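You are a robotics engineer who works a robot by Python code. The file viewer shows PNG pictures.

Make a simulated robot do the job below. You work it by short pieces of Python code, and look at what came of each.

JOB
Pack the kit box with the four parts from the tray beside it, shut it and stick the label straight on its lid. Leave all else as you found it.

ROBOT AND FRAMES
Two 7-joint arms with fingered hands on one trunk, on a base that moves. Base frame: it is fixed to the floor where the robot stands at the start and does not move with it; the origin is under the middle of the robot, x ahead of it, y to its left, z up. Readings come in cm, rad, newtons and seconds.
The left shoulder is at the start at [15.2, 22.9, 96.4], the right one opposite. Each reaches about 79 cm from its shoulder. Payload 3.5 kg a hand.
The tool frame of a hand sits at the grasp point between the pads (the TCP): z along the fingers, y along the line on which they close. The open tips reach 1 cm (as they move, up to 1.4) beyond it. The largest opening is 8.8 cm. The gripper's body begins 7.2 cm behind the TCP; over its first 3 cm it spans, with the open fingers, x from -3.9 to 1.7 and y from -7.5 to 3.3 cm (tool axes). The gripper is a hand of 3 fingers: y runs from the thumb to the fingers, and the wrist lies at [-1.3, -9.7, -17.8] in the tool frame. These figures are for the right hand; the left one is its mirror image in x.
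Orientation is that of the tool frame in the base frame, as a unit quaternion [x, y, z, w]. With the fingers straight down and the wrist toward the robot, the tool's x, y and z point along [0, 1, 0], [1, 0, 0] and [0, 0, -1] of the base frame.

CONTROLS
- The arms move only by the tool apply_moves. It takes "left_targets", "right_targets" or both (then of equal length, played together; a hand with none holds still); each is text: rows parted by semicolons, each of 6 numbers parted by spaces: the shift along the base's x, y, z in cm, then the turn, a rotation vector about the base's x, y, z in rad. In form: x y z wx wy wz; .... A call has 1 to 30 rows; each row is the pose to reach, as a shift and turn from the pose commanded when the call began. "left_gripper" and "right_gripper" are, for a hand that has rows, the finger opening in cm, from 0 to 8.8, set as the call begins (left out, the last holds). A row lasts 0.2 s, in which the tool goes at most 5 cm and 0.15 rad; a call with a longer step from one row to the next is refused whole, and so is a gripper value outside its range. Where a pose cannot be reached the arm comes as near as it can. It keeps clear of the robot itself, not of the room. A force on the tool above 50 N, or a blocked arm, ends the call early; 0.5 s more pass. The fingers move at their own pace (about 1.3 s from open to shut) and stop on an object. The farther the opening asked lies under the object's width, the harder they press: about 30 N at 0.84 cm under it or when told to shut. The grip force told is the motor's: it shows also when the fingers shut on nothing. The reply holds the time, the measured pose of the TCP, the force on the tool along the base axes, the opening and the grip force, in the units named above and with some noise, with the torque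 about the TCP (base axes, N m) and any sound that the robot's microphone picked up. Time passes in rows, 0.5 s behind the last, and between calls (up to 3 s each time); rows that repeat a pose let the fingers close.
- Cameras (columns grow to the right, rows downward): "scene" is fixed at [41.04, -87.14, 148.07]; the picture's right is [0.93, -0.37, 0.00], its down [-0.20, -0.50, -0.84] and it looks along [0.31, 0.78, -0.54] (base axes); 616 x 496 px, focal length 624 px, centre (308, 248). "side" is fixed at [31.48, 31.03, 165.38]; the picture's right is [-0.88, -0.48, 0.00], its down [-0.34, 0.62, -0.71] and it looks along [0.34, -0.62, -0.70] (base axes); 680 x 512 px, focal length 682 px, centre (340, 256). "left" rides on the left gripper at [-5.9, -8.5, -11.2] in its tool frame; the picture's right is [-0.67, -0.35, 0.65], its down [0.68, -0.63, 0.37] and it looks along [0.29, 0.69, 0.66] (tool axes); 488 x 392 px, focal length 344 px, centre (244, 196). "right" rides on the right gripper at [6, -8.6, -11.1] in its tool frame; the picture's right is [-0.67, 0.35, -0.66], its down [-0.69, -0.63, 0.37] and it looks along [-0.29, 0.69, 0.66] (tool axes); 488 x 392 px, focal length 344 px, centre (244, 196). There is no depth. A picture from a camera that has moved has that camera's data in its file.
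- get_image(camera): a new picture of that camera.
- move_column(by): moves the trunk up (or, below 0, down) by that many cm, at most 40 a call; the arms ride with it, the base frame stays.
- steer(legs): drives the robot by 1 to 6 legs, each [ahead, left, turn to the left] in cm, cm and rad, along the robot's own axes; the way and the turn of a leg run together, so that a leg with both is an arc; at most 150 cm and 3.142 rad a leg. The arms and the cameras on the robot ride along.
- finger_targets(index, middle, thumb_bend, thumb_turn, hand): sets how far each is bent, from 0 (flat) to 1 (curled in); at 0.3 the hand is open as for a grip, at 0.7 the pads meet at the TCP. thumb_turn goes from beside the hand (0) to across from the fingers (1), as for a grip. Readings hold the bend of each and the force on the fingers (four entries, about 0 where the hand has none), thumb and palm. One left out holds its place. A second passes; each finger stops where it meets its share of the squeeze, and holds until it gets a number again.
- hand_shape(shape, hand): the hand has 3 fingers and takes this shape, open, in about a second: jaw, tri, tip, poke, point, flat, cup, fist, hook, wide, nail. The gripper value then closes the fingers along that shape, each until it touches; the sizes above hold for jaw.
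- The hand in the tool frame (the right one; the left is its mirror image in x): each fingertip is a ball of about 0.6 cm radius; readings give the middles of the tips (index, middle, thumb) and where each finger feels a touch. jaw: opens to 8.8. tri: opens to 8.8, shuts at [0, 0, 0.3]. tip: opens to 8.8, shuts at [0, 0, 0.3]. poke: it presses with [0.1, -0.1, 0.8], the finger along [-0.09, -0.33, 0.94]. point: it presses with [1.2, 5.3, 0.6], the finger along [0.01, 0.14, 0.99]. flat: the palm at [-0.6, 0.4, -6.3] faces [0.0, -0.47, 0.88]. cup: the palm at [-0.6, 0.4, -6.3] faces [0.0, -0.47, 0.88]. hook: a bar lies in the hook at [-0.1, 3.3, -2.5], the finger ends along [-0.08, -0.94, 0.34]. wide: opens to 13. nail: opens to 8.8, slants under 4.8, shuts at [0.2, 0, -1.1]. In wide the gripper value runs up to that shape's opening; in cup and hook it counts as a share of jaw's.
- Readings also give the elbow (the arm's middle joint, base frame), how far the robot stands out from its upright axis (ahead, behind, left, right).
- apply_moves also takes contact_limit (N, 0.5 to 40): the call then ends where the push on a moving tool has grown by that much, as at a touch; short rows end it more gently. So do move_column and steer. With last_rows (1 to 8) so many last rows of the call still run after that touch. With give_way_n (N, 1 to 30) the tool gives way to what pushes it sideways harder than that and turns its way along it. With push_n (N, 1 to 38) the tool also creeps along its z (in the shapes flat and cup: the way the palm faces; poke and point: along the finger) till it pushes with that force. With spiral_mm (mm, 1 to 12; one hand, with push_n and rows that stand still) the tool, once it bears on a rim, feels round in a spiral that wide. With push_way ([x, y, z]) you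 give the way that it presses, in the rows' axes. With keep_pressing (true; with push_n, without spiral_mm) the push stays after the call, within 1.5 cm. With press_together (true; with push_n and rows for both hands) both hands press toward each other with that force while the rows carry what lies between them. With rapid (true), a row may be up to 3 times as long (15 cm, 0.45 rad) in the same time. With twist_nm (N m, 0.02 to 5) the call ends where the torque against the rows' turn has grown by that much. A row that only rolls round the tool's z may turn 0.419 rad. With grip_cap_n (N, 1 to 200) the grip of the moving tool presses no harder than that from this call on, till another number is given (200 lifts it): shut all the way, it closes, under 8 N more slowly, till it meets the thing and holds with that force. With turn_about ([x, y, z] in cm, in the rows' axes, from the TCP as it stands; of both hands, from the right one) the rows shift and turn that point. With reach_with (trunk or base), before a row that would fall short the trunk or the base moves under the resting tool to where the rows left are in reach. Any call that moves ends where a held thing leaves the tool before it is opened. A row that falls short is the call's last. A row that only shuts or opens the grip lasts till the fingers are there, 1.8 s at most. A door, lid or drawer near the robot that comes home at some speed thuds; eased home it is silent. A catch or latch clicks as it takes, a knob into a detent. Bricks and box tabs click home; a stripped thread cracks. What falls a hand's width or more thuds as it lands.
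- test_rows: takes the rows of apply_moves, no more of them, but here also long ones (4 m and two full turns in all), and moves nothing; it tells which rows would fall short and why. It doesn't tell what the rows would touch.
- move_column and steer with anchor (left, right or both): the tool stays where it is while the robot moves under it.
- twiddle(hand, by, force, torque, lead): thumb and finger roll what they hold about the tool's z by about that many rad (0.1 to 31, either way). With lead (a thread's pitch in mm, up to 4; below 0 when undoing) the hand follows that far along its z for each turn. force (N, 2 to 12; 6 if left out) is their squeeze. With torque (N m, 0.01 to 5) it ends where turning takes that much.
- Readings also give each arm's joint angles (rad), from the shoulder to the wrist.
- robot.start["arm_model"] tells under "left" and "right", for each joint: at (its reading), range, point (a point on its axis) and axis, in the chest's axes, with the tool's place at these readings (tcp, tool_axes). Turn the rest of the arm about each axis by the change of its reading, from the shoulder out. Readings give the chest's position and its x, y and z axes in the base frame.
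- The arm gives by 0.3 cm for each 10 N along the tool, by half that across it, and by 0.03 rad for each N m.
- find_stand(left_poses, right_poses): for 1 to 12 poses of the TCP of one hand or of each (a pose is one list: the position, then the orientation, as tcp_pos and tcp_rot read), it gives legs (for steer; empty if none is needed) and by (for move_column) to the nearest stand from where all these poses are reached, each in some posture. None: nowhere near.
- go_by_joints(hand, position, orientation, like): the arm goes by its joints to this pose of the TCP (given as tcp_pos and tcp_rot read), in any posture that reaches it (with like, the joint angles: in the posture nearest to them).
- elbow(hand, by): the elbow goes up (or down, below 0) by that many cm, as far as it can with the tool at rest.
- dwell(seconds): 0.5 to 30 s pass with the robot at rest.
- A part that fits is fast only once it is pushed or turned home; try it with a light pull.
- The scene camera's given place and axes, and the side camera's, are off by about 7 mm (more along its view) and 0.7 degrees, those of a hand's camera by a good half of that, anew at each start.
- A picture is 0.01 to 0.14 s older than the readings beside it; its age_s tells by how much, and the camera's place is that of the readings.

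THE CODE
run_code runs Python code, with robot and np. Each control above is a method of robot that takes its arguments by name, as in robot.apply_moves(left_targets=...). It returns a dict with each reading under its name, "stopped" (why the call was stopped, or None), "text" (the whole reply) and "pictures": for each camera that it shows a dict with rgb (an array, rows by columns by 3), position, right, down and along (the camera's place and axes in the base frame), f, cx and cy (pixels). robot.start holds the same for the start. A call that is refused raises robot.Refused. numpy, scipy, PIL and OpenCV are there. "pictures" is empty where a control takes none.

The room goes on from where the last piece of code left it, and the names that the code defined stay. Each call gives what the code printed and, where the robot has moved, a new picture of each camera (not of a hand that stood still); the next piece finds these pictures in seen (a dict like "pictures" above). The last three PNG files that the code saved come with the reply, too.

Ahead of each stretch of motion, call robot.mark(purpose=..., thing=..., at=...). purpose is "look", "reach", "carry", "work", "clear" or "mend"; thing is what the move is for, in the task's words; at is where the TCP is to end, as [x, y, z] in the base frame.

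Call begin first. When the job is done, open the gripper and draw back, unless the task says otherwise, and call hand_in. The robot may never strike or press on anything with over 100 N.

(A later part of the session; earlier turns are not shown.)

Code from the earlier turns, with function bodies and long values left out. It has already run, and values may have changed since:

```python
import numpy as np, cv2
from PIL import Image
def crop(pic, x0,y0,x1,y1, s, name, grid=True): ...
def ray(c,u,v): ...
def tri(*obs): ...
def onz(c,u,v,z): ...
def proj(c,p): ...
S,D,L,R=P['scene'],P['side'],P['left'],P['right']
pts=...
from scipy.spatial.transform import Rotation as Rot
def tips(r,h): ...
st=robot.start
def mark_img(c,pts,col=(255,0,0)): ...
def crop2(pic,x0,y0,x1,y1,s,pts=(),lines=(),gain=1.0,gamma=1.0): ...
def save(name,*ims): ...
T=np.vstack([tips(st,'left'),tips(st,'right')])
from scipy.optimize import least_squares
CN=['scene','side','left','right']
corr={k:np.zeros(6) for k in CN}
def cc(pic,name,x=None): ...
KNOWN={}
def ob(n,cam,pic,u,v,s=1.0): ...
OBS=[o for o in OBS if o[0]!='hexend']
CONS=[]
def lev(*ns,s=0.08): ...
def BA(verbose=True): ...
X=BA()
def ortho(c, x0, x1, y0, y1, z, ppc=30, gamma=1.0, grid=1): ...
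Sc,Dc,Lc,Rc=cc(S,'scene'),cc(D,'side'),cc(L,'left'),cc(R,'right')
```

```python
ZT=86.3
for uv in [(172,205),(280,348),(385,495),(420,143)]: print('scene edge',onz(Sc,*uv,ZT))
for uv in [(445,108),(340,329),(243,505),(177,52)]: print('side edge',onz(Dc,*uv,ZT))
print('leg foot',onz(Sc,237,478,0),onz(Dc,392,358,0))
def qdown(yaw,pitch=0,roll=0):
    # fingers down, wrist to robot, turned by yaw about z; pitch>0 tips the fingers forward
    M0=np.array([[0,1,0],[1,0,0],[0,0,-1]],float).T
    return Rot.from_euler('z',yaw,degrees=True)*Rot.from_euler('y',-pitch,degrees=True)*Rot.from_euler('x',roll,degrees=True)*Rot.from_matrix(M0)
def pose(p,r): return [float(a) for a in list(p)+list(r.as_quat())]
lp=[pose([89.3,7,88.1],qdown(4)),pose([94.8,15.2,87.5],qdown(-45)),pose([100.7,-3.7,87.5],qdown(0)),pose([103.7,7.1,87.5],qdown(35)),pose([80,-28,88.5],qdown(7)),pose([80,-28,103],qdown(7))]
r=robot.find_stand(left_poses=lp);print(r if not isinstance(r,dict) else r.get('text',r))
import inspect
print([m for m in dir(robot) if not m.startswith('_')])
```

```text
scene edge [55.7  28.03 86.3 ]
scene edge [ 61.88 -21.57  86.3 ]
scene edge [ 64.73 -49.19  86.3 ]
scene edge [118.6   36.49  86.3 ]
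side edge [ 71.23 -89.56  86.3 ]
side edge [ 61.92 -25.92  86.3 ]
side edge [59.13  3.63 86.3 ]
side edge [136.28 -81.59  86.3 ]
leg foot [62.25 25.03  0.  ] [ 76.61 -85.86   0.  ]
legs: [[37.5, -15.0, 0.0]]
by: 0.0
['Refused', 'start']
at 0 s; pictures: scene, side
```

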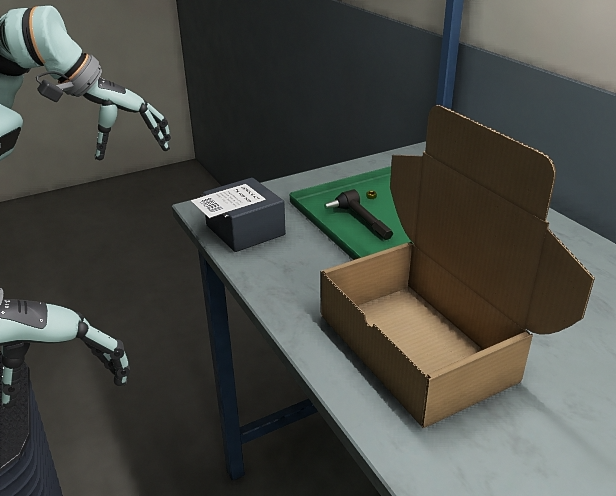

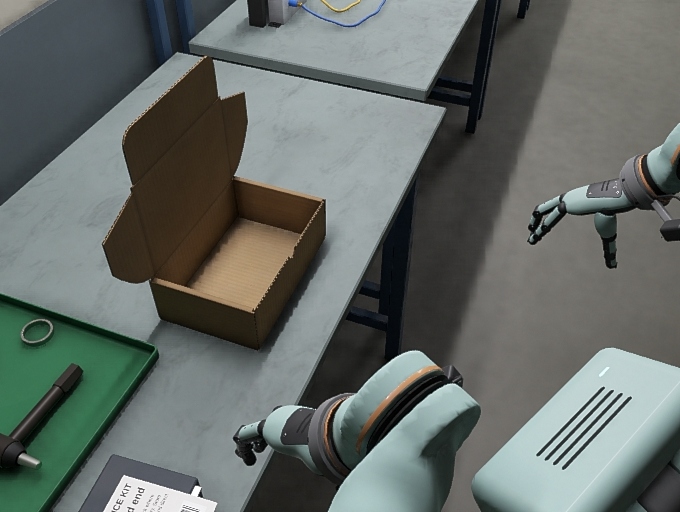

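```python
AM=st['arm_model']
def fk_chest(h,q):
    m=AM[h];Rm=np.eye(3);t=np.zeros(3);P_=[]
    for i in range(7):
        p=np.array(m['point'][i]);a=np.array(m['axis'][i]);a=a/np.linalg.norm(a)
        P_.append((Rm@p+t,Rm@a))
        Ri=Rot.from_rotvec(a*(q[i]-m['at'][i])).as_matrix()
        t=t+Rm@(p-Ri@p);Rm=Rm@Ri
    A=np.array(m['tool_axes']).T;U,_,Vt=np.linalg.svd(A);A=U@Vt
    return Rm@np.array(m['tcp'])+t,Rm@A,P_
def chest_of(r):
    A=np.array(r['chest axes']).T;U,_,Vt=np.linalg.svd(A);return np.array(r['chest position'],float),U@Vt
def fk(h,q,ch):
    p,Rm,P_=fk_chest(h,q);c,A=ch
    return c+A@p,A@Rm,[(c+A@a,A@b) for a,b in P_]
def ik(h,p,rot,ch,q0,it=60,wn=0.0,qn=None):
    q=np.array(q0,float);rg=np.array(AM[h]['range']);Rt=rot.as_matrix()
    for k in range(it):
        pp,Rm,P_=fk(h,q,ch)
        e=np.r_[(np.array(p)-pp)/20,Rot.from_matrix(Rt@Rm.T).as_rotvec()]
        if np.linalg.norm(e)<1e-3 and (k>8 or wn==0): break
        J=np.array([np.r_[np.cross(a,pp-o)/20,a] for o,a in P_]).T
        Ji=J.T@np.linalg.inv(J@J.T+1e-3*np.eye(6))
        dq=Ji@e
        if wn: dq+=(np.eye(7)-Ji@J)@(wn*((rg.mean(1) if qn is None else qn)-q))
        dq*=min(1,0.4/np.abs(dq).max());q=np.clip(q+dq,rg[:,0],rg[:,1])
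    pp,Rm,P_=fk(h,q,ch)
    return q,np.linalg.norm(np.array(p)-pp),np.linalg.norm(Rot.from_matrix(Rt@Rm.T).as_rotvec()),P_[3][0]
ch0=chest_of(st)
for h in('left','right'):
    p,Rm,P_=fk(h,st[h+'_joint angles'],ch0);print(p,[a for a,b in P_])
    print([ (Rm.T@(a-p)) for a,b in P_[4:]],[Rm.T@b for a,b in P_[4:]])
for hh,hz in [(0,0)]:
  for pz in (120,126,132):
    ch=(np.array([38,-18,pz]),Rot.from_euler('z',7.4,degrees=True).as_matrix())
    q=st['left_joint angles']
    print('chest z',pz)
    for ps in lp:
        q,e,er,el=ik('left',ps[:3],Rot.from_quat(ps[3:]),ch,q,wn=0.05);print('  ',ps[:3],q,round(e,2),round(er,3),el)
```

```text
[ 47.88   6.42 108.63] [array([13.14, 17.31, 93.16]), array([15.17, 22.9 , 96.34]), array([ 19.93,  27.18, 102.72]), array([ 31.86,  34.63, 118.68]), array([ 35.02,  26.5 , 122.67]), array([ 38.17,   7.68, 126.39]), array([ 41.49,   7.69, 122.  ])]
[array([ 20.09, -12.82, -14.08]), array([  1.26,  -9.68, -17.78]), array([  1.27,  -6.37, -13.38])] [array([ 0.97, -0.16,  0.19]), array([ 0.35, -0.94,  0.08]), array([-0. , -0.6, -0.8])]
[ 34.47 -38.33 104.71] [array([ 13.15, -17.29,  93.15]), array([ 15.88, -23.31,  94.48]), array([ 11.07, -30.32,  97.54]), array([  1.69, -46.94, 106.92]), array([  8.83, -45.99, 113.26]), array([ 24.72, -39.6 , 122.46]), array([ 28.04, -39.6 , 118.08])]
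[array([ -7.65, -25.61,  -8.64]), array([ -1.26,  -9.69, -17.78]), array([ -1.27,  -6.38, -13.39])] [array([ 0.33,  0.82, -0.47]), array([-0.55,  0.83, -0.  ]), array([-0. ,  0.6,  0.8])]
chest z 120
   [89.3, 7.0, 88.1] [ 0.93  0.9  -1.15  1.74  1.   -1.28  1.49] 0.02 0.0 [ 59.43  27.47 110.95]
   [94.8, 15.2, 87.5] [ 0.87  0.76 -0.75  1.04  1.86 -1.17 -0.44] 0.01 0.001 [ 60.38  25.19 108.54]
   [100.7, -3.7, 87.5] [ 1.    0.29 -0.81  1.03  0.86 -1.27  1.04] 0.02 0.0 [ 66.08  11.81 106.21]
   [103.7, 7.1, 87.5] [ 1.04  0.18 -0.45  0.7   0.48 -1.41  1.39] 0.01 0.0 [ 67.06   8.83 107.2 ]
   [80.0, -28.0, 88.5] [ 0.34 -0.4  -0.67  1.44 -0.05 -1.87  1.32] 7.49 0.136 [50.31 -6.24 95.01]
   [80.0, -28.0, 103.0] [ 0.62 -0.4  -0.49  1.62  0.22 -2.45  1.44] 14.37 0.304 [56.37 -6.21 98.54]
chest z 126
   [89.3, 7.0, 88.1] [ 0.71  0.75 -0.97  1.61  0.83 -1.25  1.33] 0.02 0.0 [ 57.23  25.15 110.31]
   [94.8, 15.2, 87.5] [ 0.81  0.62 -0.64  0.85  1.77 -1.14 -0.62] 0.02 0.001 [ 60.76  22.17 111.31]
   [100.7, -3.7, 87.5] [ 0.91  0.16 -0.68  0.84  0.65 -1.1   0.88] 0.01 0.0 [ 64.83   8.63 109.49]
   [103.7, 7.1, 87.5] [ 1.14  0.01 -0.02  0.22 -0.08 -1.    1.23] 0.03 0.001 [ 68.24   4.47 115.6 ]
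   [80.0, -28.0, 88.5] [ 0.28 -0.4  -0.67  1.3  -0.17 -1.65  1.3 ] 6.22 0.106 [ 49.09  -6.25 100.51]
   [80.0, -28.0, 103.0] [ 0.48 -0.4  -0.6   1.57  0.12 -2.21  1.39] 10.64 0.211 [ 53.5   -6.2  102.62]
chest z 132
   [89.3, 7.0, 88.1] [ 0.58  0.6  -0.86  1.44  0.66 -1.13  1.18] 0.02 0.0 [ 55.41  22.03 111.76]
   [94.8, 15.2, 87.5] [ 0.83  0.42 -0.38  0.48  1.63 -1.12 -0.92] 0.02 0.001 [ 62.76  17.15 115.88]
   [100.7, -3.7, 87.5] [ 0.94 -0.01 -0.46  0.45  0.41 -0.79  0.66] 0.01 0.0 [ 65.07   3.94 115.84]
   [103.7, 7.1, 87.5] [ 1.14  0.02 -0.24  0.03 -0.03 -0.8   1.32] 3.34 0.032 [ 68.18   4.11 121.52]
   [80.0, -28.0, 88.5] [ 1.54 -0.28 -2.13  1.11 -2.47  1.17 -1.3 ] 0.02 0.0 [ 66.4   -7.65 126.28]
   [80.0, -28.0, 103.0] [ 2.08 -0.13 -2.05  1.48 -2.1   1.08 -1.22] 0.01 0.0 [ 66.06  -8.6  141.63]
at 0 s; pictures: none, as the robot has not moved
```

```python
import time
BY=7.4
bu=np.array([np.cos(np.radians(BY)),np.sin(np.radians(BY)),0]);bv=np.array([-bu[1],bu[0],0])
BO=np.array([71.9,-29.55,0])
def B(u,v,z): return BO+u*bu+v*bv+np.array([0,0,z])
def toB(p): d=np.array(p)-BO;return np.array([d@bu,d@bv,d[2]])
# fast FK
def rodr(a,t):
    K=np.array([[0,-a[2],a[1]],[a[2],0,-a[0]],[-a[1],a[0],0]]);return np.eye(3)+np.sin(t)*K+(1-np.cos(t))*K@K
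_M={}
for h in('left','right'):
    m=AM[h];A=np.array(m['tool_axes']).T;U,_,Vt=np.linalg.svd(A)
    ax=np.array(m['axis']);ax/=np.linalg.norm(ax,axis=1)[:,None]
    _M[h]=(np.array(m['point']),ax,np.array(m['at']),np.array(m['tcp']),U@Vt,np.array(m['range']))
def fk(h,q,ch):
    pt,ax,at,tcp,A,rg=_M[h];t,Rm=ch;P_=[]
    for i in range(7):
        P_.append((Rm@pt[i]+t,Rm@ax[i]));Ri=rodr(ax[i],q[i]-at[i]);t=t+Rm@(pt[i]-Ri@pt[i]);Rm=Rm@Ri
    return Rm@tcp+t,Rm@A,P_
def ikm(h,p,rot,ch,q0,it=40,g=0.15):
    rg=_M[h][5];q=np.array(q0,float);Rt=rot.as_matrix();p=np.array(p,float)
    for k in range(it):
        pp,Rm,P_=fk(h,q,ch)
        e=np.r_[(p-pp)/20,Rot.from_matrix(Rt@Rm.T).as_rotvec()]
        O=np.array([o for o,a in P_]);Ax=np.array([a for o,a in P_])
        J=np.vstack([np.cross(Ax,pp-O).T/20,Ax.T])
        Ji=J.T@np.linalg.inv(J@J.T+1e-3*np.eye(6))
        dq=Ji@e
        if k<it-6:
            gr=np.maximum(0,0.6-(q-rg[:,0]))-np.maximum(0,0.6-(rg[:,1]-q))
            dq+=(np.eye(7)-Ji@J)@(gr*g*5)
        dq*=min(1,0.3/(np.abs(dq).max()+1e-9));q=np.clip(q+dq,rg[:,0],rg[:,1])
    pp,Rm,P_=fk(h,q,ch)
    err=np.linalg.norm(p-pp)+20*np.linalg.norm(Rot.from_matrix(Rt@Rm.T).as_rotvec())
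    return q,err,np.minimum(q-rg[:,0],rg[:,1]-q).min(),P_[3][0]
LP=[('rod',[89.3,7,88.1],qdown(4)),('hi',B(8,0,101),qdown(BY)),('in',B(9,0,88.5),qdown(BY)),('nut',[94.8,15.2,87.5],qdown(-45)),('ring',[100.7,-3.7,87.5],qdown(-20)),('sach',[103.7,7.1,87.5],qdown(33)),('hi2',B(8,0,101),qdown(-30))]
t0=time.time()
for cx_,cy_,cz_ in [(36,-22,118),(36,-22,126),(40,-26,118),(40,-26,124),(40,-22,124),(40,-30,124),(43,-26,128)]:
    ch=(np.array([cx_,cy_,cz_],float),Rot.from_euler('z',BY,degrees=True).as_matrix())
    q=np.array([1.5,0.9,-1.3,1.7,1.5,-1.5,1.6]);print(cx_,cy_,cz_)
    for n,p,r_ in LP:
        q,e,mg,el=ikm('left',p,r_,ch,q);print('  ',n,q,'err %.1f mg %.2f'%(e,mg),el)
print(time.time()-t0)
```

```text
36 -22 118
   rod [ 1.11  1.01 -1.34  1.67  1.09 -1.08  1.42] err 0.0 mg 0.84 [ 58.05  24.71 114.25]
   hi [ 1.59  0.21 -1.31  1.66  1.61 -2.03  2.42] err 0.0 mg 0.59 [ 68.72   0.17 119.79]
   in [ 1.41  0.12 -1.51  1.52  1.28 -1.77  2.34] err 0.0 mg 0.52 [ 67.86  -0.61 112.88]
   nut [ 1.08  0.82 -1.11  0.8   2.26 -1.09 -0.69] err 0.0 mg 0.60 [ 60.88  20.98 111.55]
   ring [ 1.36  0.51 -1.56  0.89  1.69 -0.69  0.43] err 0.0 mg 0.86 [ 66.92  11.22 114.58]
   sach [ 1.4   0.37 -1.74  0.53  1.57 -0.99  1.42] err 0.0 mg 0.49 [ 67.89   6.91 114.23]
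   hi2 [ 1.88  0.42 -1.67  1.77  1.44 -1.04  1.62] err 0.0 mg 0.74 [ 67.28   3.64 129.49]
36 -22 126
   rod [ 1.    0.89 -1.39  1.51  0.9  -0.93  1.43] err 0.0 mg 1.00 [ 58.39  22.95 117.79]
   hi [ 1.41  0.14 -1.38  1.61  1.38 -1.96  2.38] err 0.0 mg 0.55 [ 68.06   0.01 121.55]
   in [ 1.22  0.04 -1.56  1.35  1.05 -1.64  2.26] err 0.0 mg 0.44 [ 65.82  -1.54 115.06]
   nut [ 1.19  0.58 -1.96  0.36 -0.4   0.99  1.41] err 0.0 mg 0.32 [ 64.16  14.72 117.46]
   ring [ 1.4   0.26 -2.23  0.56 -0.64  0.37  2.76] err 0.0 mg 0.24 [ 67.68   4.68 120.02]
   sach [ 1.95  0.02 -2.57  1.16  0.65  0.23  3.  ] err 52.0 mg 0.00 [ 67.06  -6.43 133.71]
   hi2 [ 1.95  0.26 -1.97  1.72  1.17 -0.76  1.87] err 0.0 mg 0.60 [ 67.26  -1.09 137.23]
40 -26 118
   rod [ 1.04  1.17 -1.34  1.82  1.06 -1.02  1.41] err 0.0 mg 0.69 [ 57.95  23.94 115.44]
   hi [ 1.74  0.37 -1.47  1.93  1.68 -1.89  2.57] err 0.0 mg 0.43 [ 72.3   -0.63 125.35]
   in [ 1.21  0.23 -1.39  1.79  1.25 -2.05  2.44] err 0.0 mg 0.56 [ 70.48   0.27 108.21]
   nut [ 0.97  0.98 -1.05  0.98  2.26 -1.09 -0.69] err 0.0 mg 0.60 [ 60.9   20.99 111.63]
   ring [ 1.28  0.73 -1.49  1.21  1.49 -0.72  0.6 ] err 0.0 mg 1.08 [ 68.09  13.57 114.73]
   sach [ 1.31  0.66 -1.54  0.98  1.29 -1.12  1.64] err 0.0 mg 0.95 [ 69.22  11.55 114.83]
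   hi2 [ 1.65  0.56 -1.45  2.02  1.39 -1.36  1.71] err 0.0 mg 0.49 [ 71.52   5.63 124.18]
40 -26 124
   rod [ 0.95  1.08 -1.37  1.71  0.89 -0.92  1.43] err 0.0 mg 0.81 [ 58.51  22.89 118.06]
   hi [ 1.28  0.25 -1.27  1.89  1.49 -2.28  2.56] err 0.0 mg 0.44 [ 71.37   0.11 116.73]
   in [ 1.05  0.19 -1.43  1.68  1.02 -1.94  2.33] err 0.0 mg 0.59 [ 68.25   0.01 109.6 ]
   nut [ 1.25  0.88 -1.97  0.8  -0.38  0.81  1.44] err 0.0 mg 0.60 [ 65.16  17.63 120.64]
   ring [ 1.6   0.45 -2.45  1.05 -0.06  0.09  2.47] err 0.0 mg 0.11 [ 72.03   4.76 125.52]
   sach [ 2.02  0.14 -2.57  1.36  0.71  0.15  3.  ] err 48.5 mg 0.00 [ 70.91  -7.85 135.  ]
   hi2 [ 2.01  0.41 -1.97  1.99  1.08 -0.84  2.03] err 0.0 mg 0.53 [ 70.36  -1.44 138.16]
40 -22 124
   rod [ 0.99  1.01 -1.4   1.74  0.87 -1.03  1.55] err 0.0 mg 0.77 [ 60.24  25.45 117.43]
   hi [ 1.33  0.13 -1.28  1.76  1.48 -2.26  2.56] err 0.0 mg 0.44 [ 71.55   0.14 117.41]
   in [ 1.19  0.07 -1.52  1.55  1.1  -1.86  2.4 ] err 0.0 mg 0.47 [ 69.67  -0.36 112.44]
   nut [ 1.3   0.89 -1.97  0.97 -0.41  0.66  1.58] err 0.0 mg 0.60 [ 65.4   21.59 121.83]
   ring [ 1.65  0.34 -2.53  1.05  0.12  0.05  2.44] err 0.0 mg 0.04 [ 72.59   5.41 125.92]
   sach [ 2.06  0.03 -2.57  1.4   0.77  0.14  3.  ] err 48.8 mg 0.00 [ 70.11  -7.08 134.87]
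   hi2 [ 2.06  0.28 -1.97  1.88  1.15 -0.8   2.04] err 0.0 mg 0.60 [ 69.97  -1.84 138.55]
40 -30 124
   rod [ 0.93  1.14 -1.36  1.66  0.94 -0.81  1.3 ] err 0.0 mg 0.86 [ 57.04  19.98 118.74]
   hi [ 1.23  0.37 -1.24  2.01  1.48 -2.28  2.53] err 0.0 mg 0.47 [ 70.67   0.1  116.23]
   in [ 0.99  0.31 -1.39  1.79  0.99 -1.94  2.28] err 0.0 mg 0.71 [ 67.14  -0.03 108.72]
   nut [ 1.19  0.81 -1.96  0.54 -0.37  1.03  1.29] err 0.0 mg 0.50 [ 65.43  12.6  118.31]
   ring [ 1.54  0.55 -2.36  1.02 -0.26  0.15  2.5 ] err 0.0 mg 0.21 [ 71.09   3.98 124.69]
   sach [ 1.96  0.24 -2.57  1.28  0.63  0.15  3.  ] err 47.2 mg 0.00 [ 71.56  -8.34 134.42]
   hi2 [ 1.94  0.55 -1.97  2.08  1.02 -0.86  1.98] err 0.0 mg 0.44 [ 70.14  -0.88 137.51]
43 -26 128
   rod [ 0.86  1.08 -1.4   1.74  0.72 -0.89  1.54] err 0.0 mg 0.78 [ 60.13  23.19 120.18]
   hi [ 1.17  0.22 -1.34  1.94  1.41 -2.33  2.64] err 0.0 mg 0.36 [ 73.09   0.01 117.21]
   in [ 0.98  0.17 -1.52  1.68  0.93 -1.92  2.39] err 0.0 mg 0.57 [ 69.78  -0.13 111.32]
   nut [ 1.18  0.91 -1.97  0.9  -0.29  0.7   1.37] err 0.0 mg 0.60 [ 66.82  18.76 123.24]
   ring [ 1.51  0.49 -2.36  1.13  0.57 -0.07  1.79] err 0.0 mg 0.21 [ 74.41   6.71 127.19]
   sach [ 1.31  0.55 -1.97  0.92  1.27 -0.81  1.83] err 0.0 mg 0.60 [ 72.82   9.14 122.58]
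   hi2 [ 1.77  0.4  -1.87  2.05  1.01 -1.1   2.09] err 0.0 mg 0.47 [ 75.19   0.56 135.51]
0.9887936115264893
at 0 s; pictures: none, as the robot has not moved
```

```python
def show(r,hs=('left','right')):
    print('t',r.get('time_s'),'stopped:',r.get('stopped'))
    for h in hs:
        print(h,np.array(r[h+'_tcp_pos']),'B',toB(r[h+'_tcp_pos']),'rot',r[h+'_tcp_rot'],'F',r[h+'_force'],'gap',r[h+'_finger_gap'],'grip',r[h+'_grasp_force'],'\n   q',np.array(r[h+'_joint angles']),'el',r[h+'_elbow'],'ff',r[h+'_finger forces'])
    known=('time_s','left_','right_','trunk travel','robot x','stands out','chest ')
    for ln in r['text'].split('\n'):
        if not ln.startswith(known) or 'touch' in ln or 'mean' in ln: print('  >',ln)
robot.mark(purpose='reach',thing='tie rod end',at=[48.2,6.4,132.5])
r=robot.move_column(by=24);print(r['text'])
```

```text
time_s: 3.5
left_tcp_pos: [48.41, 6.35, 132.15]
left_tcp_rot: [0.706, 0.708, 0.0, 0.0]
left_force: [0.5, -0.6, -0.1]
left_wrist_torque: [-0.01, -0.02, 0.02]
left_finger_gap: 8.77
left_grasp_force: 0.2
left_shape: jaw
left_bend: [0.3, 0.3, 0.3, 0.97]
left_finger forces: [0.0, 0.0, 0.1, 0.0, 0.1, 0.0]
left_fingertips: [[-0.43, 4.9, 0.17], [0.96, 4.98, 0.29], [0.04, -4.99, 0.12]]
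left_joint angles: [2.354, 0.934, -1.569, 1.597, 2.248, -1.695, 1.672]
left_elbow: [24.95, 32.37, 145.11]
right_tcp_pos: [35.05, -38.59, 128.43]
right_tcp_rot: [0.707, 0.707, 0.0, -0.002]
right_force: [0.3, -0.6, 0.2]
right_wrist_torque: [-0.01, 0.0, 0.0]
right_finger_gap: 8.76
right_grasp_force: 0.1
right_shape: jaw
right_bend: [0.3, 0.3, 0.3, 0.97]
right_finger forces: [0.0, 0.1, 0.0, 0.0, 0.0, 0.0]
right_fingertips: [[0.44, 4.95, 0.16], [-0.88, 4.99, 0.25], [-0.03, -4.98, 0.09]]
right_joint angles: [0.922, 2.309, -0.412, 2.046, 2.498, -1.353, 0.778]
right_elbow: [-1.6, -47.72, 139.4]
trunk travel left (down, up): [-29.0, 16.5]
robot x, y, heading: [-0.18, -0.36, -0.002]
stands out: [54.9, 23.0, 39.1, 55.3]
chest position: [-0.59, -0.11, 121.44]
chest axes: [[0.9971, 0.0001, -0.0759], [0.0, 1.0, 0.001], [0.0759, -0.001, 0.9971]]
at 4 s; pictures: scene, right, left, side
```

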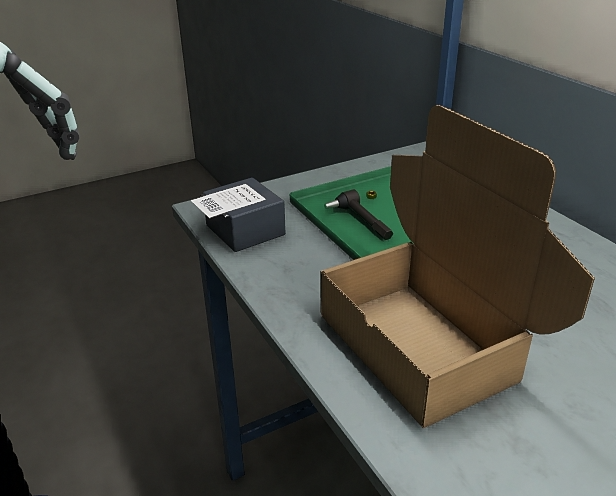

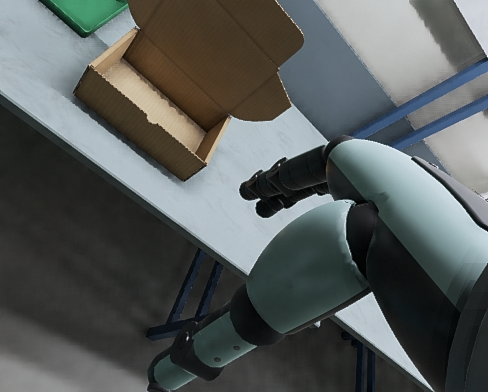

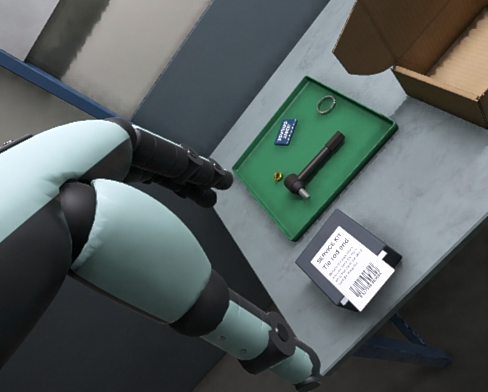

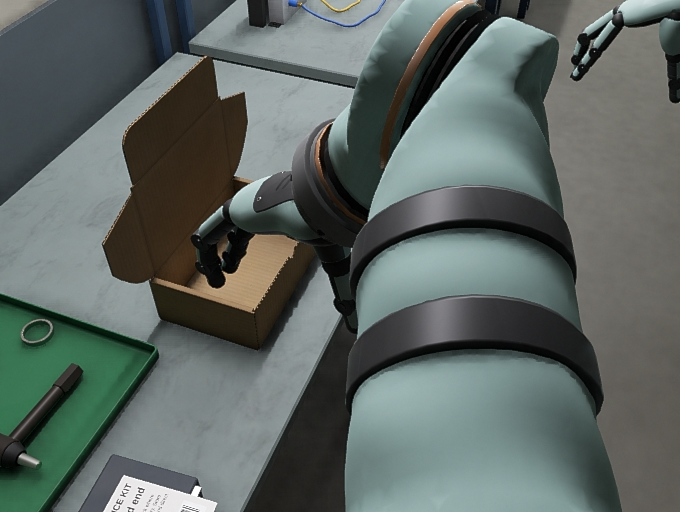

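```python
r1=r;P1=dict(seen)
def crop2(pic,x0,y0,x1,y1,s,pts=(),lines=(),gain=1.0,gamma=1.0):
    im=pic['rgb']; x0=max(0,int(x0));y0=max(0,int(y0));x1=min(int(x1),im.shape[1]);y1=min(int(y1),im.shape[0])
    c=cv2.resize(np.ascontiguousarray(im[y0:y1,x0:x1]),None,fx=s,fy=s,interpolation=cv2.INTER_CUBIC)
    if gain!=1 or gamma!=1: c=np.clip(255*gain*(c/255.)**gamma,0,255).astype(np.uint8)
    stp = 10 if s>=4 else 20
    for x in range((x0//stp+1)*stp,x1,stp):
        X=int((x-x0+0.5)*s); cv2.line(c,(X,0),(X,8),(255,255,0),1); cv2.putText(c,str(x),(X-12,20),cv2.FONT_HERSHEY_SIMPLEX,0.35,(255,255,0),1)
    for y in range((y0//stp+1)*stp,y1,stp):
        Y=int((y-y0+0.5)*s); cv2.line(c,(0,Y),(8,Y),(255,255,0),1); cv2.putText(c,str(y),(10,Y+4),cv2.FONT_HERSHEY_SIMPLEX,0.35,(255,255,0),1)
    f=lambda p:(lambda u:(int(np.clip((u[0]-x0)*s,-9999,9999)),int(np.clip((u[1]-y0)*s,-9999,9999))))(proj(pic,p))
    for p in pts: cv2.drawMarker(c,f(p),(255,0,0),cv2.MARKER_CROSS,9,1)
    for ln in lines:
        for a,b in zip(ln[:-1],ln[1:]): cv2.line(c,f(a),f(b),(0,255,255),1,cv2.LINE_AA)
    return c
allp=[v for k,v in X.items() if k not in KNOWN]
save('a.png',crop2(cc(P1['left'],'left'),220,0,488,320,4,allp,gamma=0.8))
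save('b.png',crop2(cc(P1['right'],'right'),60,0,320,190,4,allp,gamma=0.8))
T1=np.vstack([tips(r1,'left'),tips(r1,'right')])
save('c.png',crop2(cc(P1['scene'],'scene'),30,110,100,170,6,T1,gamma=0.6),crop2(cc(P1['side'],'side'),185,240,255,300,6,T1,gamma=0.6),crop2(cc(P1['side'],'side'),555,45,680,110,4,T1,gamma=0.6))
```

```text
at 4 s; pictures: a.png, b.png, c.png
```

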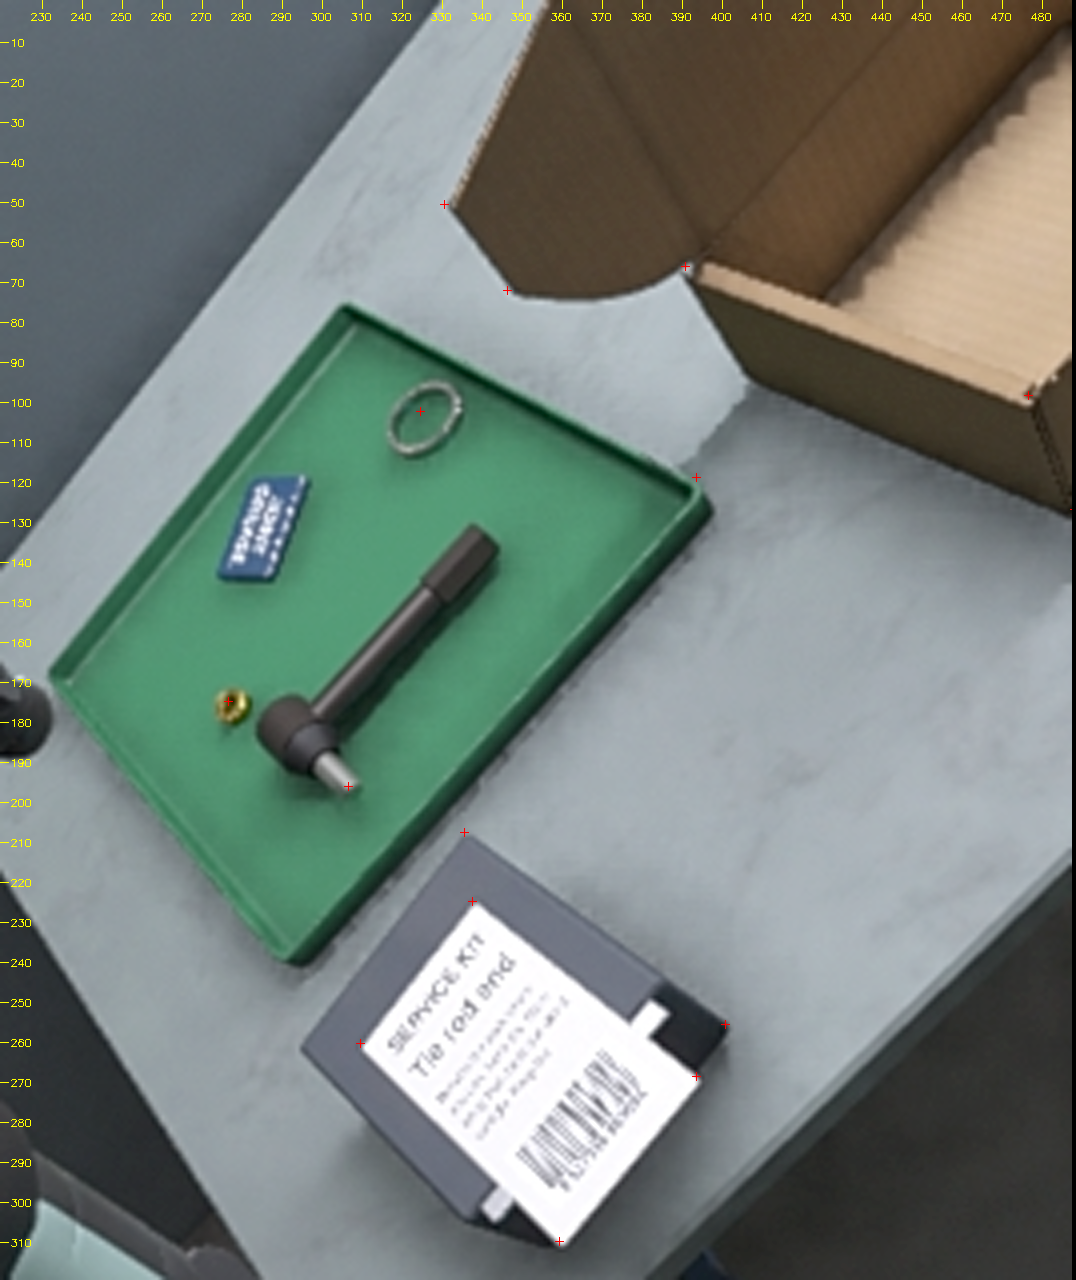

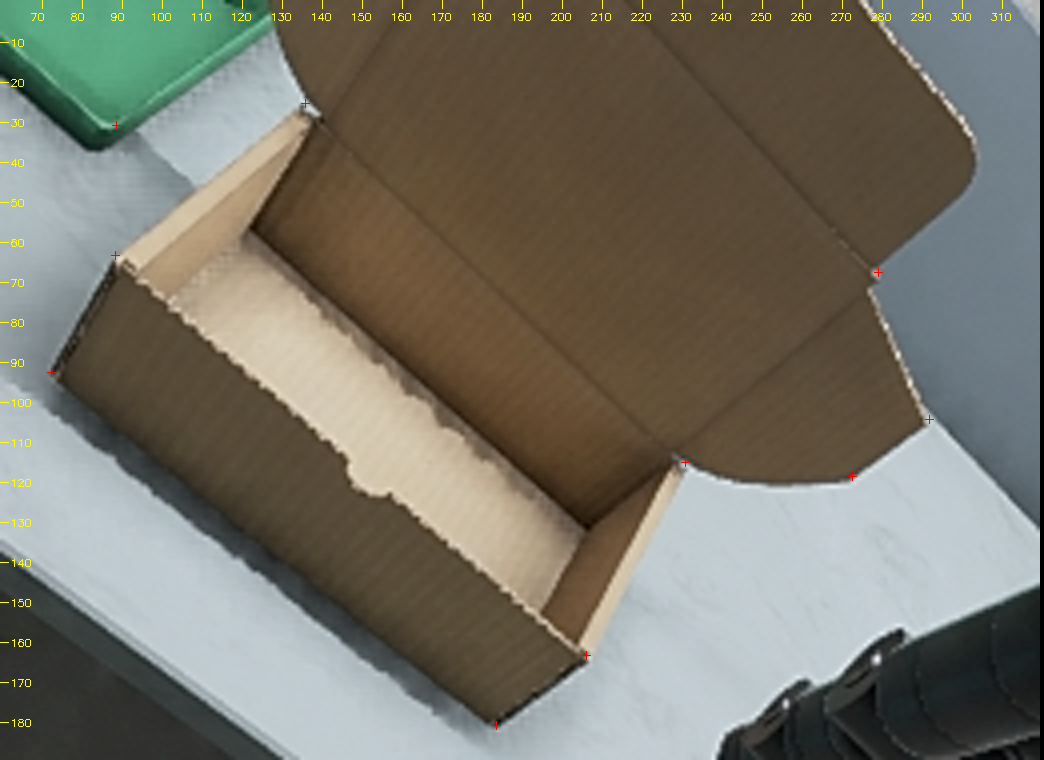

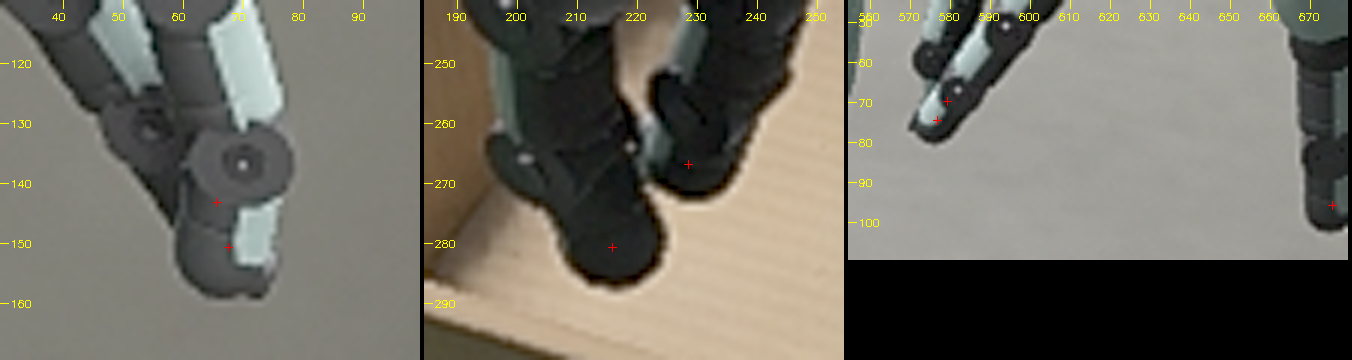

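```python
L1,R1,S1,D1=P1['left'],P1['right'],P1['scene'],P1['side']
for n,uv in {'flapL':(331.8,51),'flapL2':(348,73),'BLt':(390.5,67),'FLt':(477.5,100),'ring':(325.7,104),'nut':(277,175),'stud':(307,196.5),'lbBR':(338,225.3),'lbBL':(310,260.5),'lbFR':(395,269.5),'lbFL':(359.7,311),'dBRt':(336.5,208.5),'dFRb':(402,256.5),'trFR':(394.5,121)}.items(): ob(n,'left',L1,*uv,1.0)
for n,uv in {'BLt':(135.5,26.5),'FLt':(88.5,64.5),'FLb':(73,93),'FRt':(206,164.5),'FRb':(183.5,181),'BRt':(231,116),'flapR':(291,105.5),'flapR2':(272.5,119.7),'lidR':(279,68.5)}.items(): ob(n,'right',R1,*uv,1.0)
for i,n in enumerate(['li1','lm1','lt1','ri1','rm1','rt1']): KNOWN[n]=T1[i]
ob('rm1','scene',S1,66.5,151.5,2);ob('lm1','side',D1,216,279.5,2);ob('li1','side',D1,229,265,2);ob('ri1','side',D1,576,75.5,1.5);ob('rt1','side',D1,675,96.5,1.5)
for n,a,b in [('saA',(228,56),(297,118.5)),('saB',(214,58.5),(283,118.8)),('saC',(202.5,88),(274.3,143.5)),('saD',(216,87),(287,144))]:
    ob(n,'left',L,*a,1.5);ob(n,'left',L1,*b,1.5)
X=BA()
for n in ['FLt','FRt','BLt','BRt','lidL','lidR','flapL','flapR','flapL2']: print(n,toB(X[n]))
save('a.png',ortho(cc(L1,'left'),78,110,-12,25,87.0,28,grid=2))
save('b.png',ortho(cc(L1,'left'),82,96,-4,18,88.1,40,grid=1),ortho(cc(D,'side'),82,96,-4,18,88.1,40,grid=1))
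```

```text
scene [ 0.17 -0.42  0.48] [0.27 0.74 0.35]
side [ 0.39  0.04 -0.23] [ 0.25  0.38 -0.04]
left [-0.02 -0.08 -0.21] [0.23 0.38 0.16]
right [ 0.38  0.18 -0.02] [ 0.55 -0.02 -0.28]
  res BRt right [0.09 2.04]
  res ri0 right [1.96 0.7 ]
BLt [ 86.48 -14.87  94.67]
BRt [ 89.85 -40.2   94.69]
FLb [ 70.25 -17.    86.45]
FLt [ 70.19 -16.84  94.69]
FRb [ 73.6  -42.39  86.47]
FRt [ 73.44 -42.23  94.73]
dBRt [73.13  8.16 93.54]
dFRb [62.9   5.96 86.46]
flapL [ 85.7   -8.53 107.28]
flapL2 [ 85.69  -8.48 101.82]
flapR [ 90.5  -46.39 107.3 ]
flapR2 [ 90.53 -46.48 101.73]
lbBL [68.7  16.99 93.79]
lbBR [70.26  9.64 93.78]
lbFL [57.52 14.67 93.69]
lbFR [59.12  7.2  93.68]
lidL [ 86.61 -15.94 110.64]
lidR [ 89.6  -39.03 110.54]
nut [94.5  14.83 87.64]
ring [100.23  -3.71  87.18]
saA [103.17   3.1   87.62]
saB [106.46   5.47  87.96]
saC [102.71  10.9   87.72]
saD [100.12   8.73  87.01]
stud [83.19 12.02 88.59]
trFR [82.31 -9.26 88.52]
FLt [-0.06 12.82 94.69]
FRt [ -0.11 -12.77  94.73]
BLt [16.35 12.68 94.67]
BRt [ 16.43 -12.87  94.69]
lidL [ 16.34  11.6  110.64]
lidR [ 16.33 -11.68 110.54]
flapL [ 16.39  19.06 107.28]
flapR [ 16.28 -19.1  107.3 ]
flapL2 [ 16.39  19.12 101.82]
at 4 s; pictures: a.png, b.png
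```

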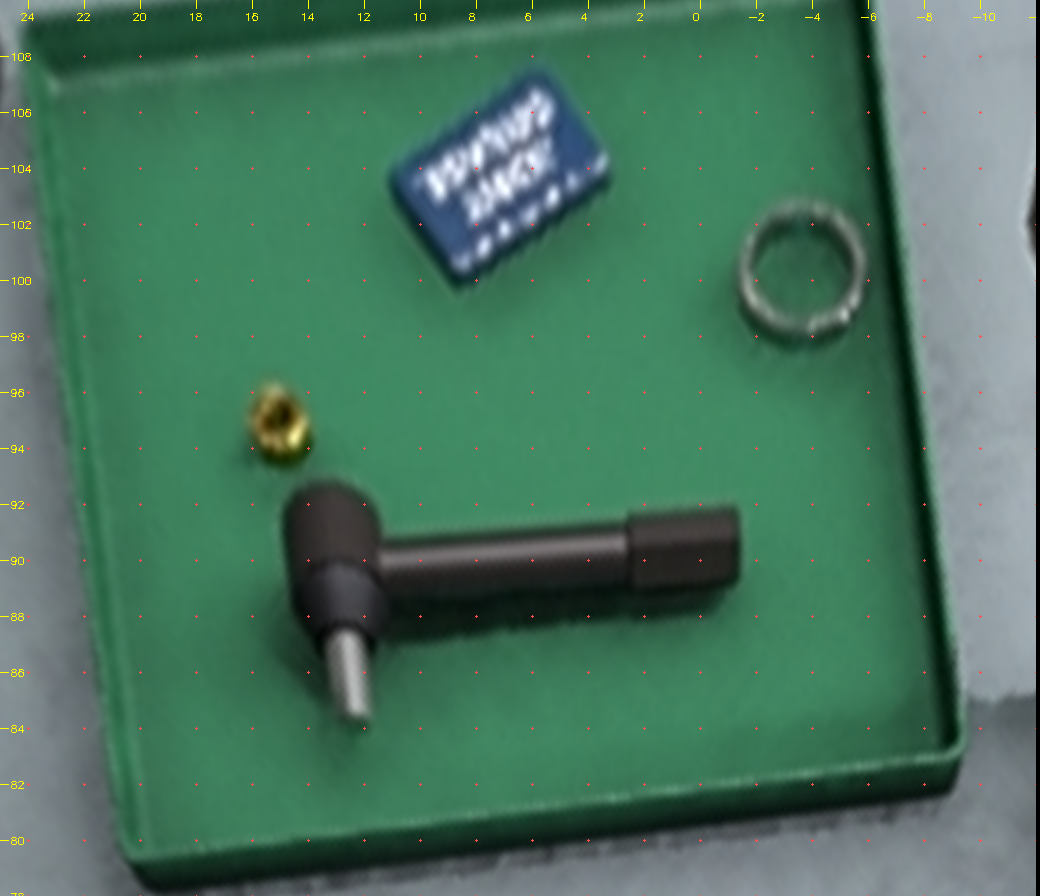

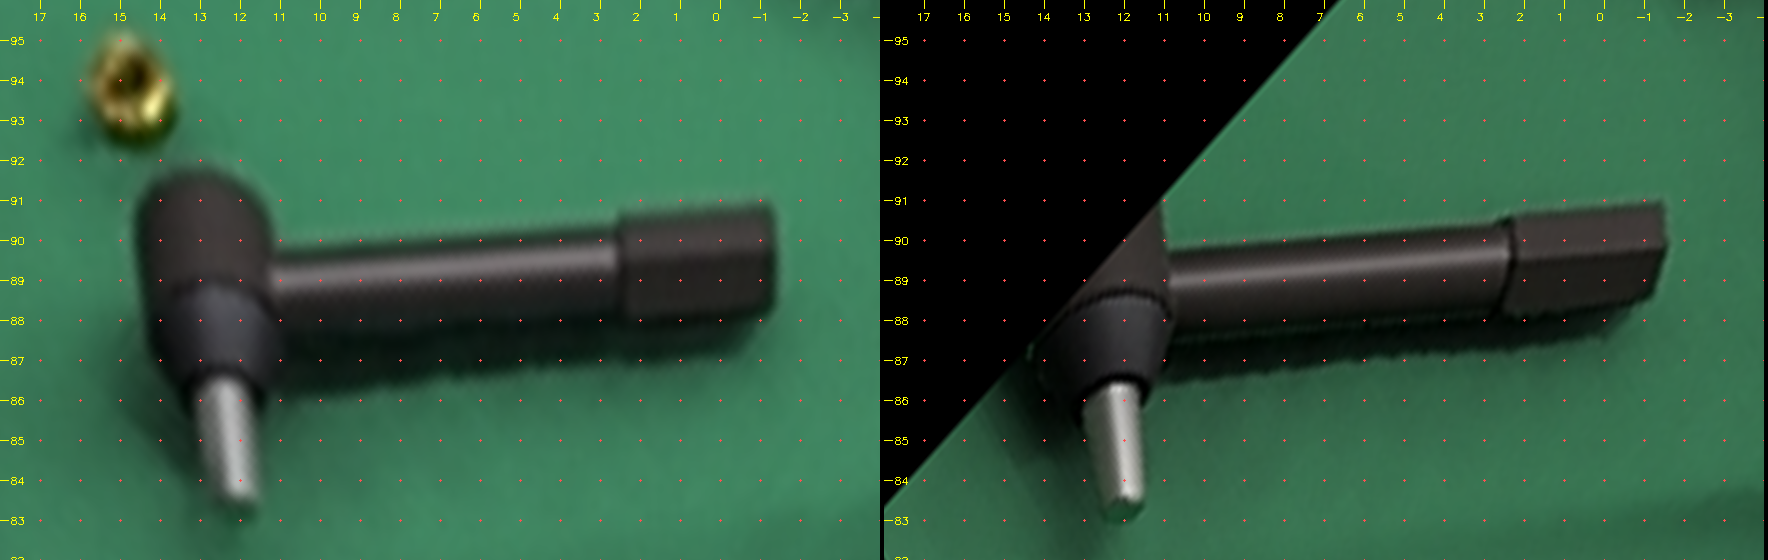

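```python
def chest_at(bx,by,hd,r=r1):
    c,A=chest_of(r);b=np.array(r['robot x, y, heading']);Rz=Rot.from_euler('z',hd-b[2]).as_matrix()
    return np.array([bx,by,0])+Rz@(c-np.array([b[0],b[1],0])),Rz@A
LP=[('rod',[88.8,8.2,88.3],qdown(4.7)),('hi',B(9,1.5,101),qdown(BY)),('in',B(9,1.5,88.5),qdown(BY)),('nut',[94.6,14.9,88],qdown(0)),('ring',[100.3,-3.7,88],qdown(0)),('sach',[103.3,7.1,88],qdown(33)),('hi2',B(8,0,101),qdown(-20))]
for b in [(41,-25),(42,-27)]:
    ch=chest_at(*b,np.radians(BY));q=np.array(r1['left_joint angles']);print(b,ch[0])
    for n,p,r_ in LP:
        q,e,mg,el=ikm('left',p,r_,ch,q);print('  ',n,q,'err %.1f mg %.2f'%(e,mg),el)
def drive_to(bx,by,hd,r):
    x,y,h=r['robot x, y, heading'];dh=hd-h
    d=Rot.from_euler('z',-h).apply([bx-x,by-y,0])[:2]
    if abs(dh)>1e-4:   # leg is an arc: undo the turn along the way
        s,c=np.sin(dh)/dh,(1-np.cos(dh))/dh
        d=np.linalg.solve(np.array([[s,-c],[c,s]]),d)
    return [float(d[0]),float(d[1]),float(dh)]
leg=drive_to(41.5,-25.5,np.radians(BY),r1);print(leg)
robot.mark(purpose='reach',thing='tie rod end',at=[88.8,-12.6,132.2])
r=robot.steer(legs=[leg]);print(r['text'])
```

```text
(41, -25) [ 40.56 -24.81 121.44]
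   rod [ 1.36  1.18 -1.76  1.82  0.87 -0.83  1.68] err 0.0 mg 0.69 [ 60.93  23.83 122.44]
   hi [ 1.8   0.37 -1.56  1.93  1.59 -1.81  2.58] err 0.0 mg 0.42 [ 73.1    0.36 127.58]
   in [ 1.19  0.24 -1.41  1.77  1.14 -2.02  2.42] err 0.0 mg 0.58 [ 69.96   1.71 108.79]
   nut [ 1.19  1.13 -1.5   1.43  1.24 -0.63  0.93] err 0.0 mg 1.06 [ 60.55  23.86 118.91]
   ring [ 1.3   0.69 -1.47  1.29  1.12 -0.94  1.32] err 0.0 mg 1.09 [ 68.97  13.55 115.85]
   sach [ 1.29  0.66 -1.43  1.01  1.18 -1.16  1.69] err 0.0 mg 0.97 [ 69.29  12.74 115.44]
   hi2 [ 1.58  0.45 -1.39  2.    1.35 -1.65  1.98] err 0.0 mg 0.52 [ 72.96   4.48 121.93]
(42, -27) [ 41.56 -26.81 121.44]
   rod [ 1.34  1.24 -1.77  1.84  0.85 -0.78  1.64] err 0.0 mg 0.68 [ 60.44  22.85 122.75]
   hi [ 1.78  0.43 -1.56  2.02  1.59 -1.84  2.61] err 0.0 mg 0.39 [ 73.97   0.3  127.5 ]
   in [ 1.12  0.29 -1.37  1.86  1.12 -2.09  2.42] err 0.0 mg 0.59 [ 69.81   1.8  107.13]
   nut [ 1.14  1.18 -1.46  1.44  1.27 -0.62  0.85] err 0.0 mg 1.07 [ 60.16  22.79 118.77]
   ring [ 1.25  0.75 -1.42  1.35  1.1  -0.95  1.3 ] err 0.0 mg 1.14 [ 68.76  13.46 115.53]
   sach [ 1.25  0.72 -1.39  1.07  1.15 -1.17  1.67] err 0.0 mg 1.04 [ 69.16  12.66 115.17]
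   hi2 [ 1.52  0.5  -1.35  2.08  1.35 -1.71  1.99] err 0.0 mg 0.43 [ 73.45   4.56 120.67]
[40.02722050936261, -27.757210676134893, 0.1311543646475804]
time_s: 7.0
left_tcp_pos: [89.64, -14.17, 132.44]
left_tcp_rot: [0.664, 0.748, 0.001, -0.001]
left_force: [-0.2, -1.1, -0.2]
left_wrist_torque: [0.03, 0.02, -0.01]
left_finger_gap: 8.77
left_grasp_force: 0.1
left_shape: jaw
left_bend: [0.3, 0.3, 0.3, 0.97]
left_finger forces: [0.1, 0.0, 0.0, 0.0, 0.0, 0.1]
left_fingertips: [[-0.43, 4.9, 0.17], [0.96, 4.98, 0.29], [0.04, -4.99, 0.12]]
left_joint angles: [2.358, 0.935, -1.569, 1.597, 2.251, -1.698, 1.674]
left_elbow: [62.94, 9.28, 144.77]
right_tcp_pos: [81.61, -60.29, 128.44]
right_tcp_rot: [0.665, 0.747, 0.001, -0.001]
right_force: [-0.3, 0.2, 0.2]
right_wrist_torque: [-0.03, 0.0, 0.01]
right_finger_gap: 8.76
right_grasp_force: 0.1
right_shape: jaw
right_bend: [0.3, 0.3, 0.3, 0.97]
right_finger forces: [0.0, 0.0, 0.1, 0.0, 0.1, 0.0]
right_fingertips: [[0.44, 4.95, 0.16], [-0.88, 4.99, 0.25], [-0.03, -4.98, 0.09]]
right_joint angles: [0.925, 2.313, -0.414, 2.046, 2.501, -1.354, 0.777]
right_elbow: [46.31, -73.17, 139.67]
trunk travel left (down, up): [-28.9, 16.5]
robot x, y, heading: [42.44, -25.95, 0.118]
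stands out: [54.8, 25.9, 39.0, 55.3]
chest position: [41.92, -26.14, 121.29]
chest axes: [[0.9903, 0.1162, -0.0761], [-0.1164, 0.9932, 0.0015], [0.0757, 0.0074, 0.9971]]
at 7 s; pictures: scene, right, left, side
```

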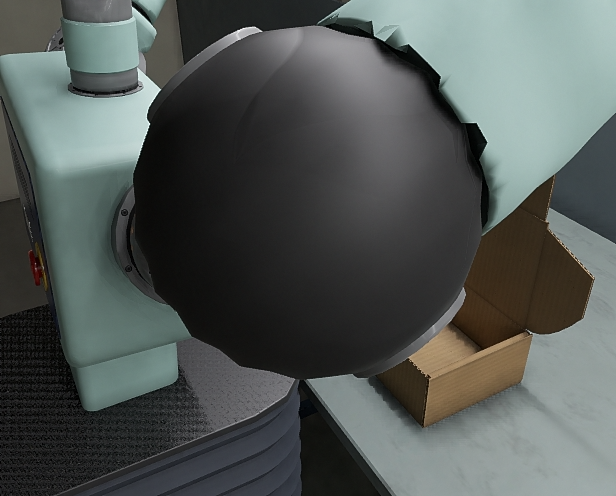

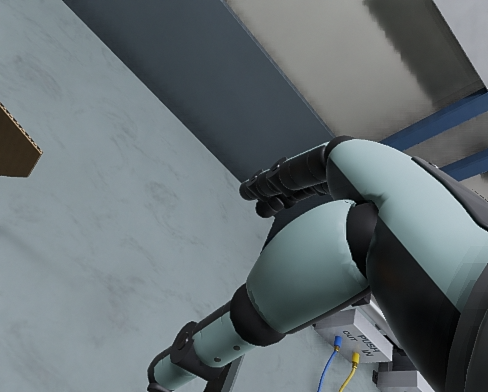

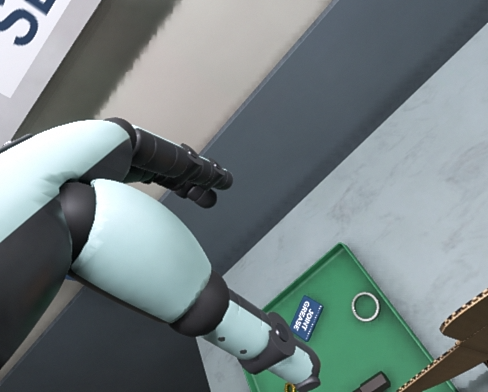

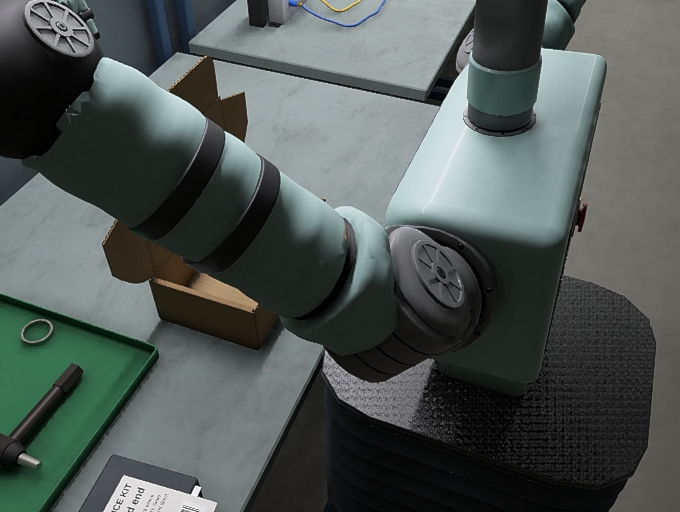

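```python
r2=r;P2=dict(seen)
S2,D2,L2=cc(P2['scene'],'scene'),cc(P2['side'],'side'),cc(P2['left'],'left')
edge=[B(-8.9,v,86.45) for v in np.linspace(-50,55,22)]
print(toB(onz(cc(S,'scene'),280,348,86.45)),toB(onz(cc(D,'side'),340,329,86.45)))
save('a.png',crop2(S2,150,320,400,496,4,gamma=0.6,lines=[edge]))
save('b.png',crop2(D2,270,260,680,512,3,gamma=0.55,lines=[edge]))
save('c.png',ortho(L2,90,110,-10,18,87.2,36,grid=1))
for z in (80,85,90,95):
    print(z,[toB(onz(D2,*uv,z)) for uv in [(322,365),(326,383),(345,405),(580,493),(645,440),(656,345)]],[toB(onz(S2,*uv,z)) for uv in [(294,385),(280,402),(200,441)]])
print(toB([42.44,-25.95,0]))
```

```text
[-8.97  9.17 86.45] [-9.52  4.93 86.45]
80 [array([-7.61,  7.6 , 80.  ]), array([-9.42, 10.45, 80.  ]), array([-13.45,  13.02,  80.  ]), array([-47.15,  14.46,  80.  ]), array([-54.66,   3.14,  80.  ]), array([-55.24, -15.09,  80.  ])] [array([-7.77,  7.4 , 80.  ]), array([-11.12,   5.37,  80.  ]), array([-23.75,   4.33,  80.  ])]
85 [array([-9.08, 11.  , 85.  ]), array([-10.79,  13.68,  85.  ]), array([-14.57,  16.1 ,  85.  ]), array([-46.29,  17.46,  85.  ]), array([-53.37,   6.8 ,  85.  ]), array([-53.91, -10.36,  85.  ])] [array([-10.  ,   2.89,  85.  ]), array([-13.1 ,   1.01,  85.  ]), array([-24.8 ,   0.04,  85.  ])]
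90 [array([-10.55,  14.4 ,  90.  ]), array([-12.15,  16.91,  90.  ]), array([-15.7 ,  19.18,  90.  ]), array([-45.44,  20.45,  90.  ]), array([-52.07,  10.46,  90.  ]), array([-52.58,  -5.63,  90.  ])] [array([-12.24,  -1.63,  90.  ]), array([-15.09,  -3.36,  90.  ]), array([-25.84,  -4.24,  90.  ])]
95 [array([-12.02,  17.8 ,  95.  ]), array([-13.51,  20.14,  95.  ]), array([-16.83,  22.26,  95.  ]), array([-44.59,  23.45,  95.  ]), array([-50.78,  14.12,  95.  ]), array([-51.26,  -0.9 ,  95.  ])] [array([-14.47,  -6.15,  95.  ]), array([-17.08,  -7.72,  95.  ]), array([-26.89,  -8.53,  95.  ])]
[-28.75   7.36   0.  ]
at 7 s; pictures: a.png, b.png, c.png
```

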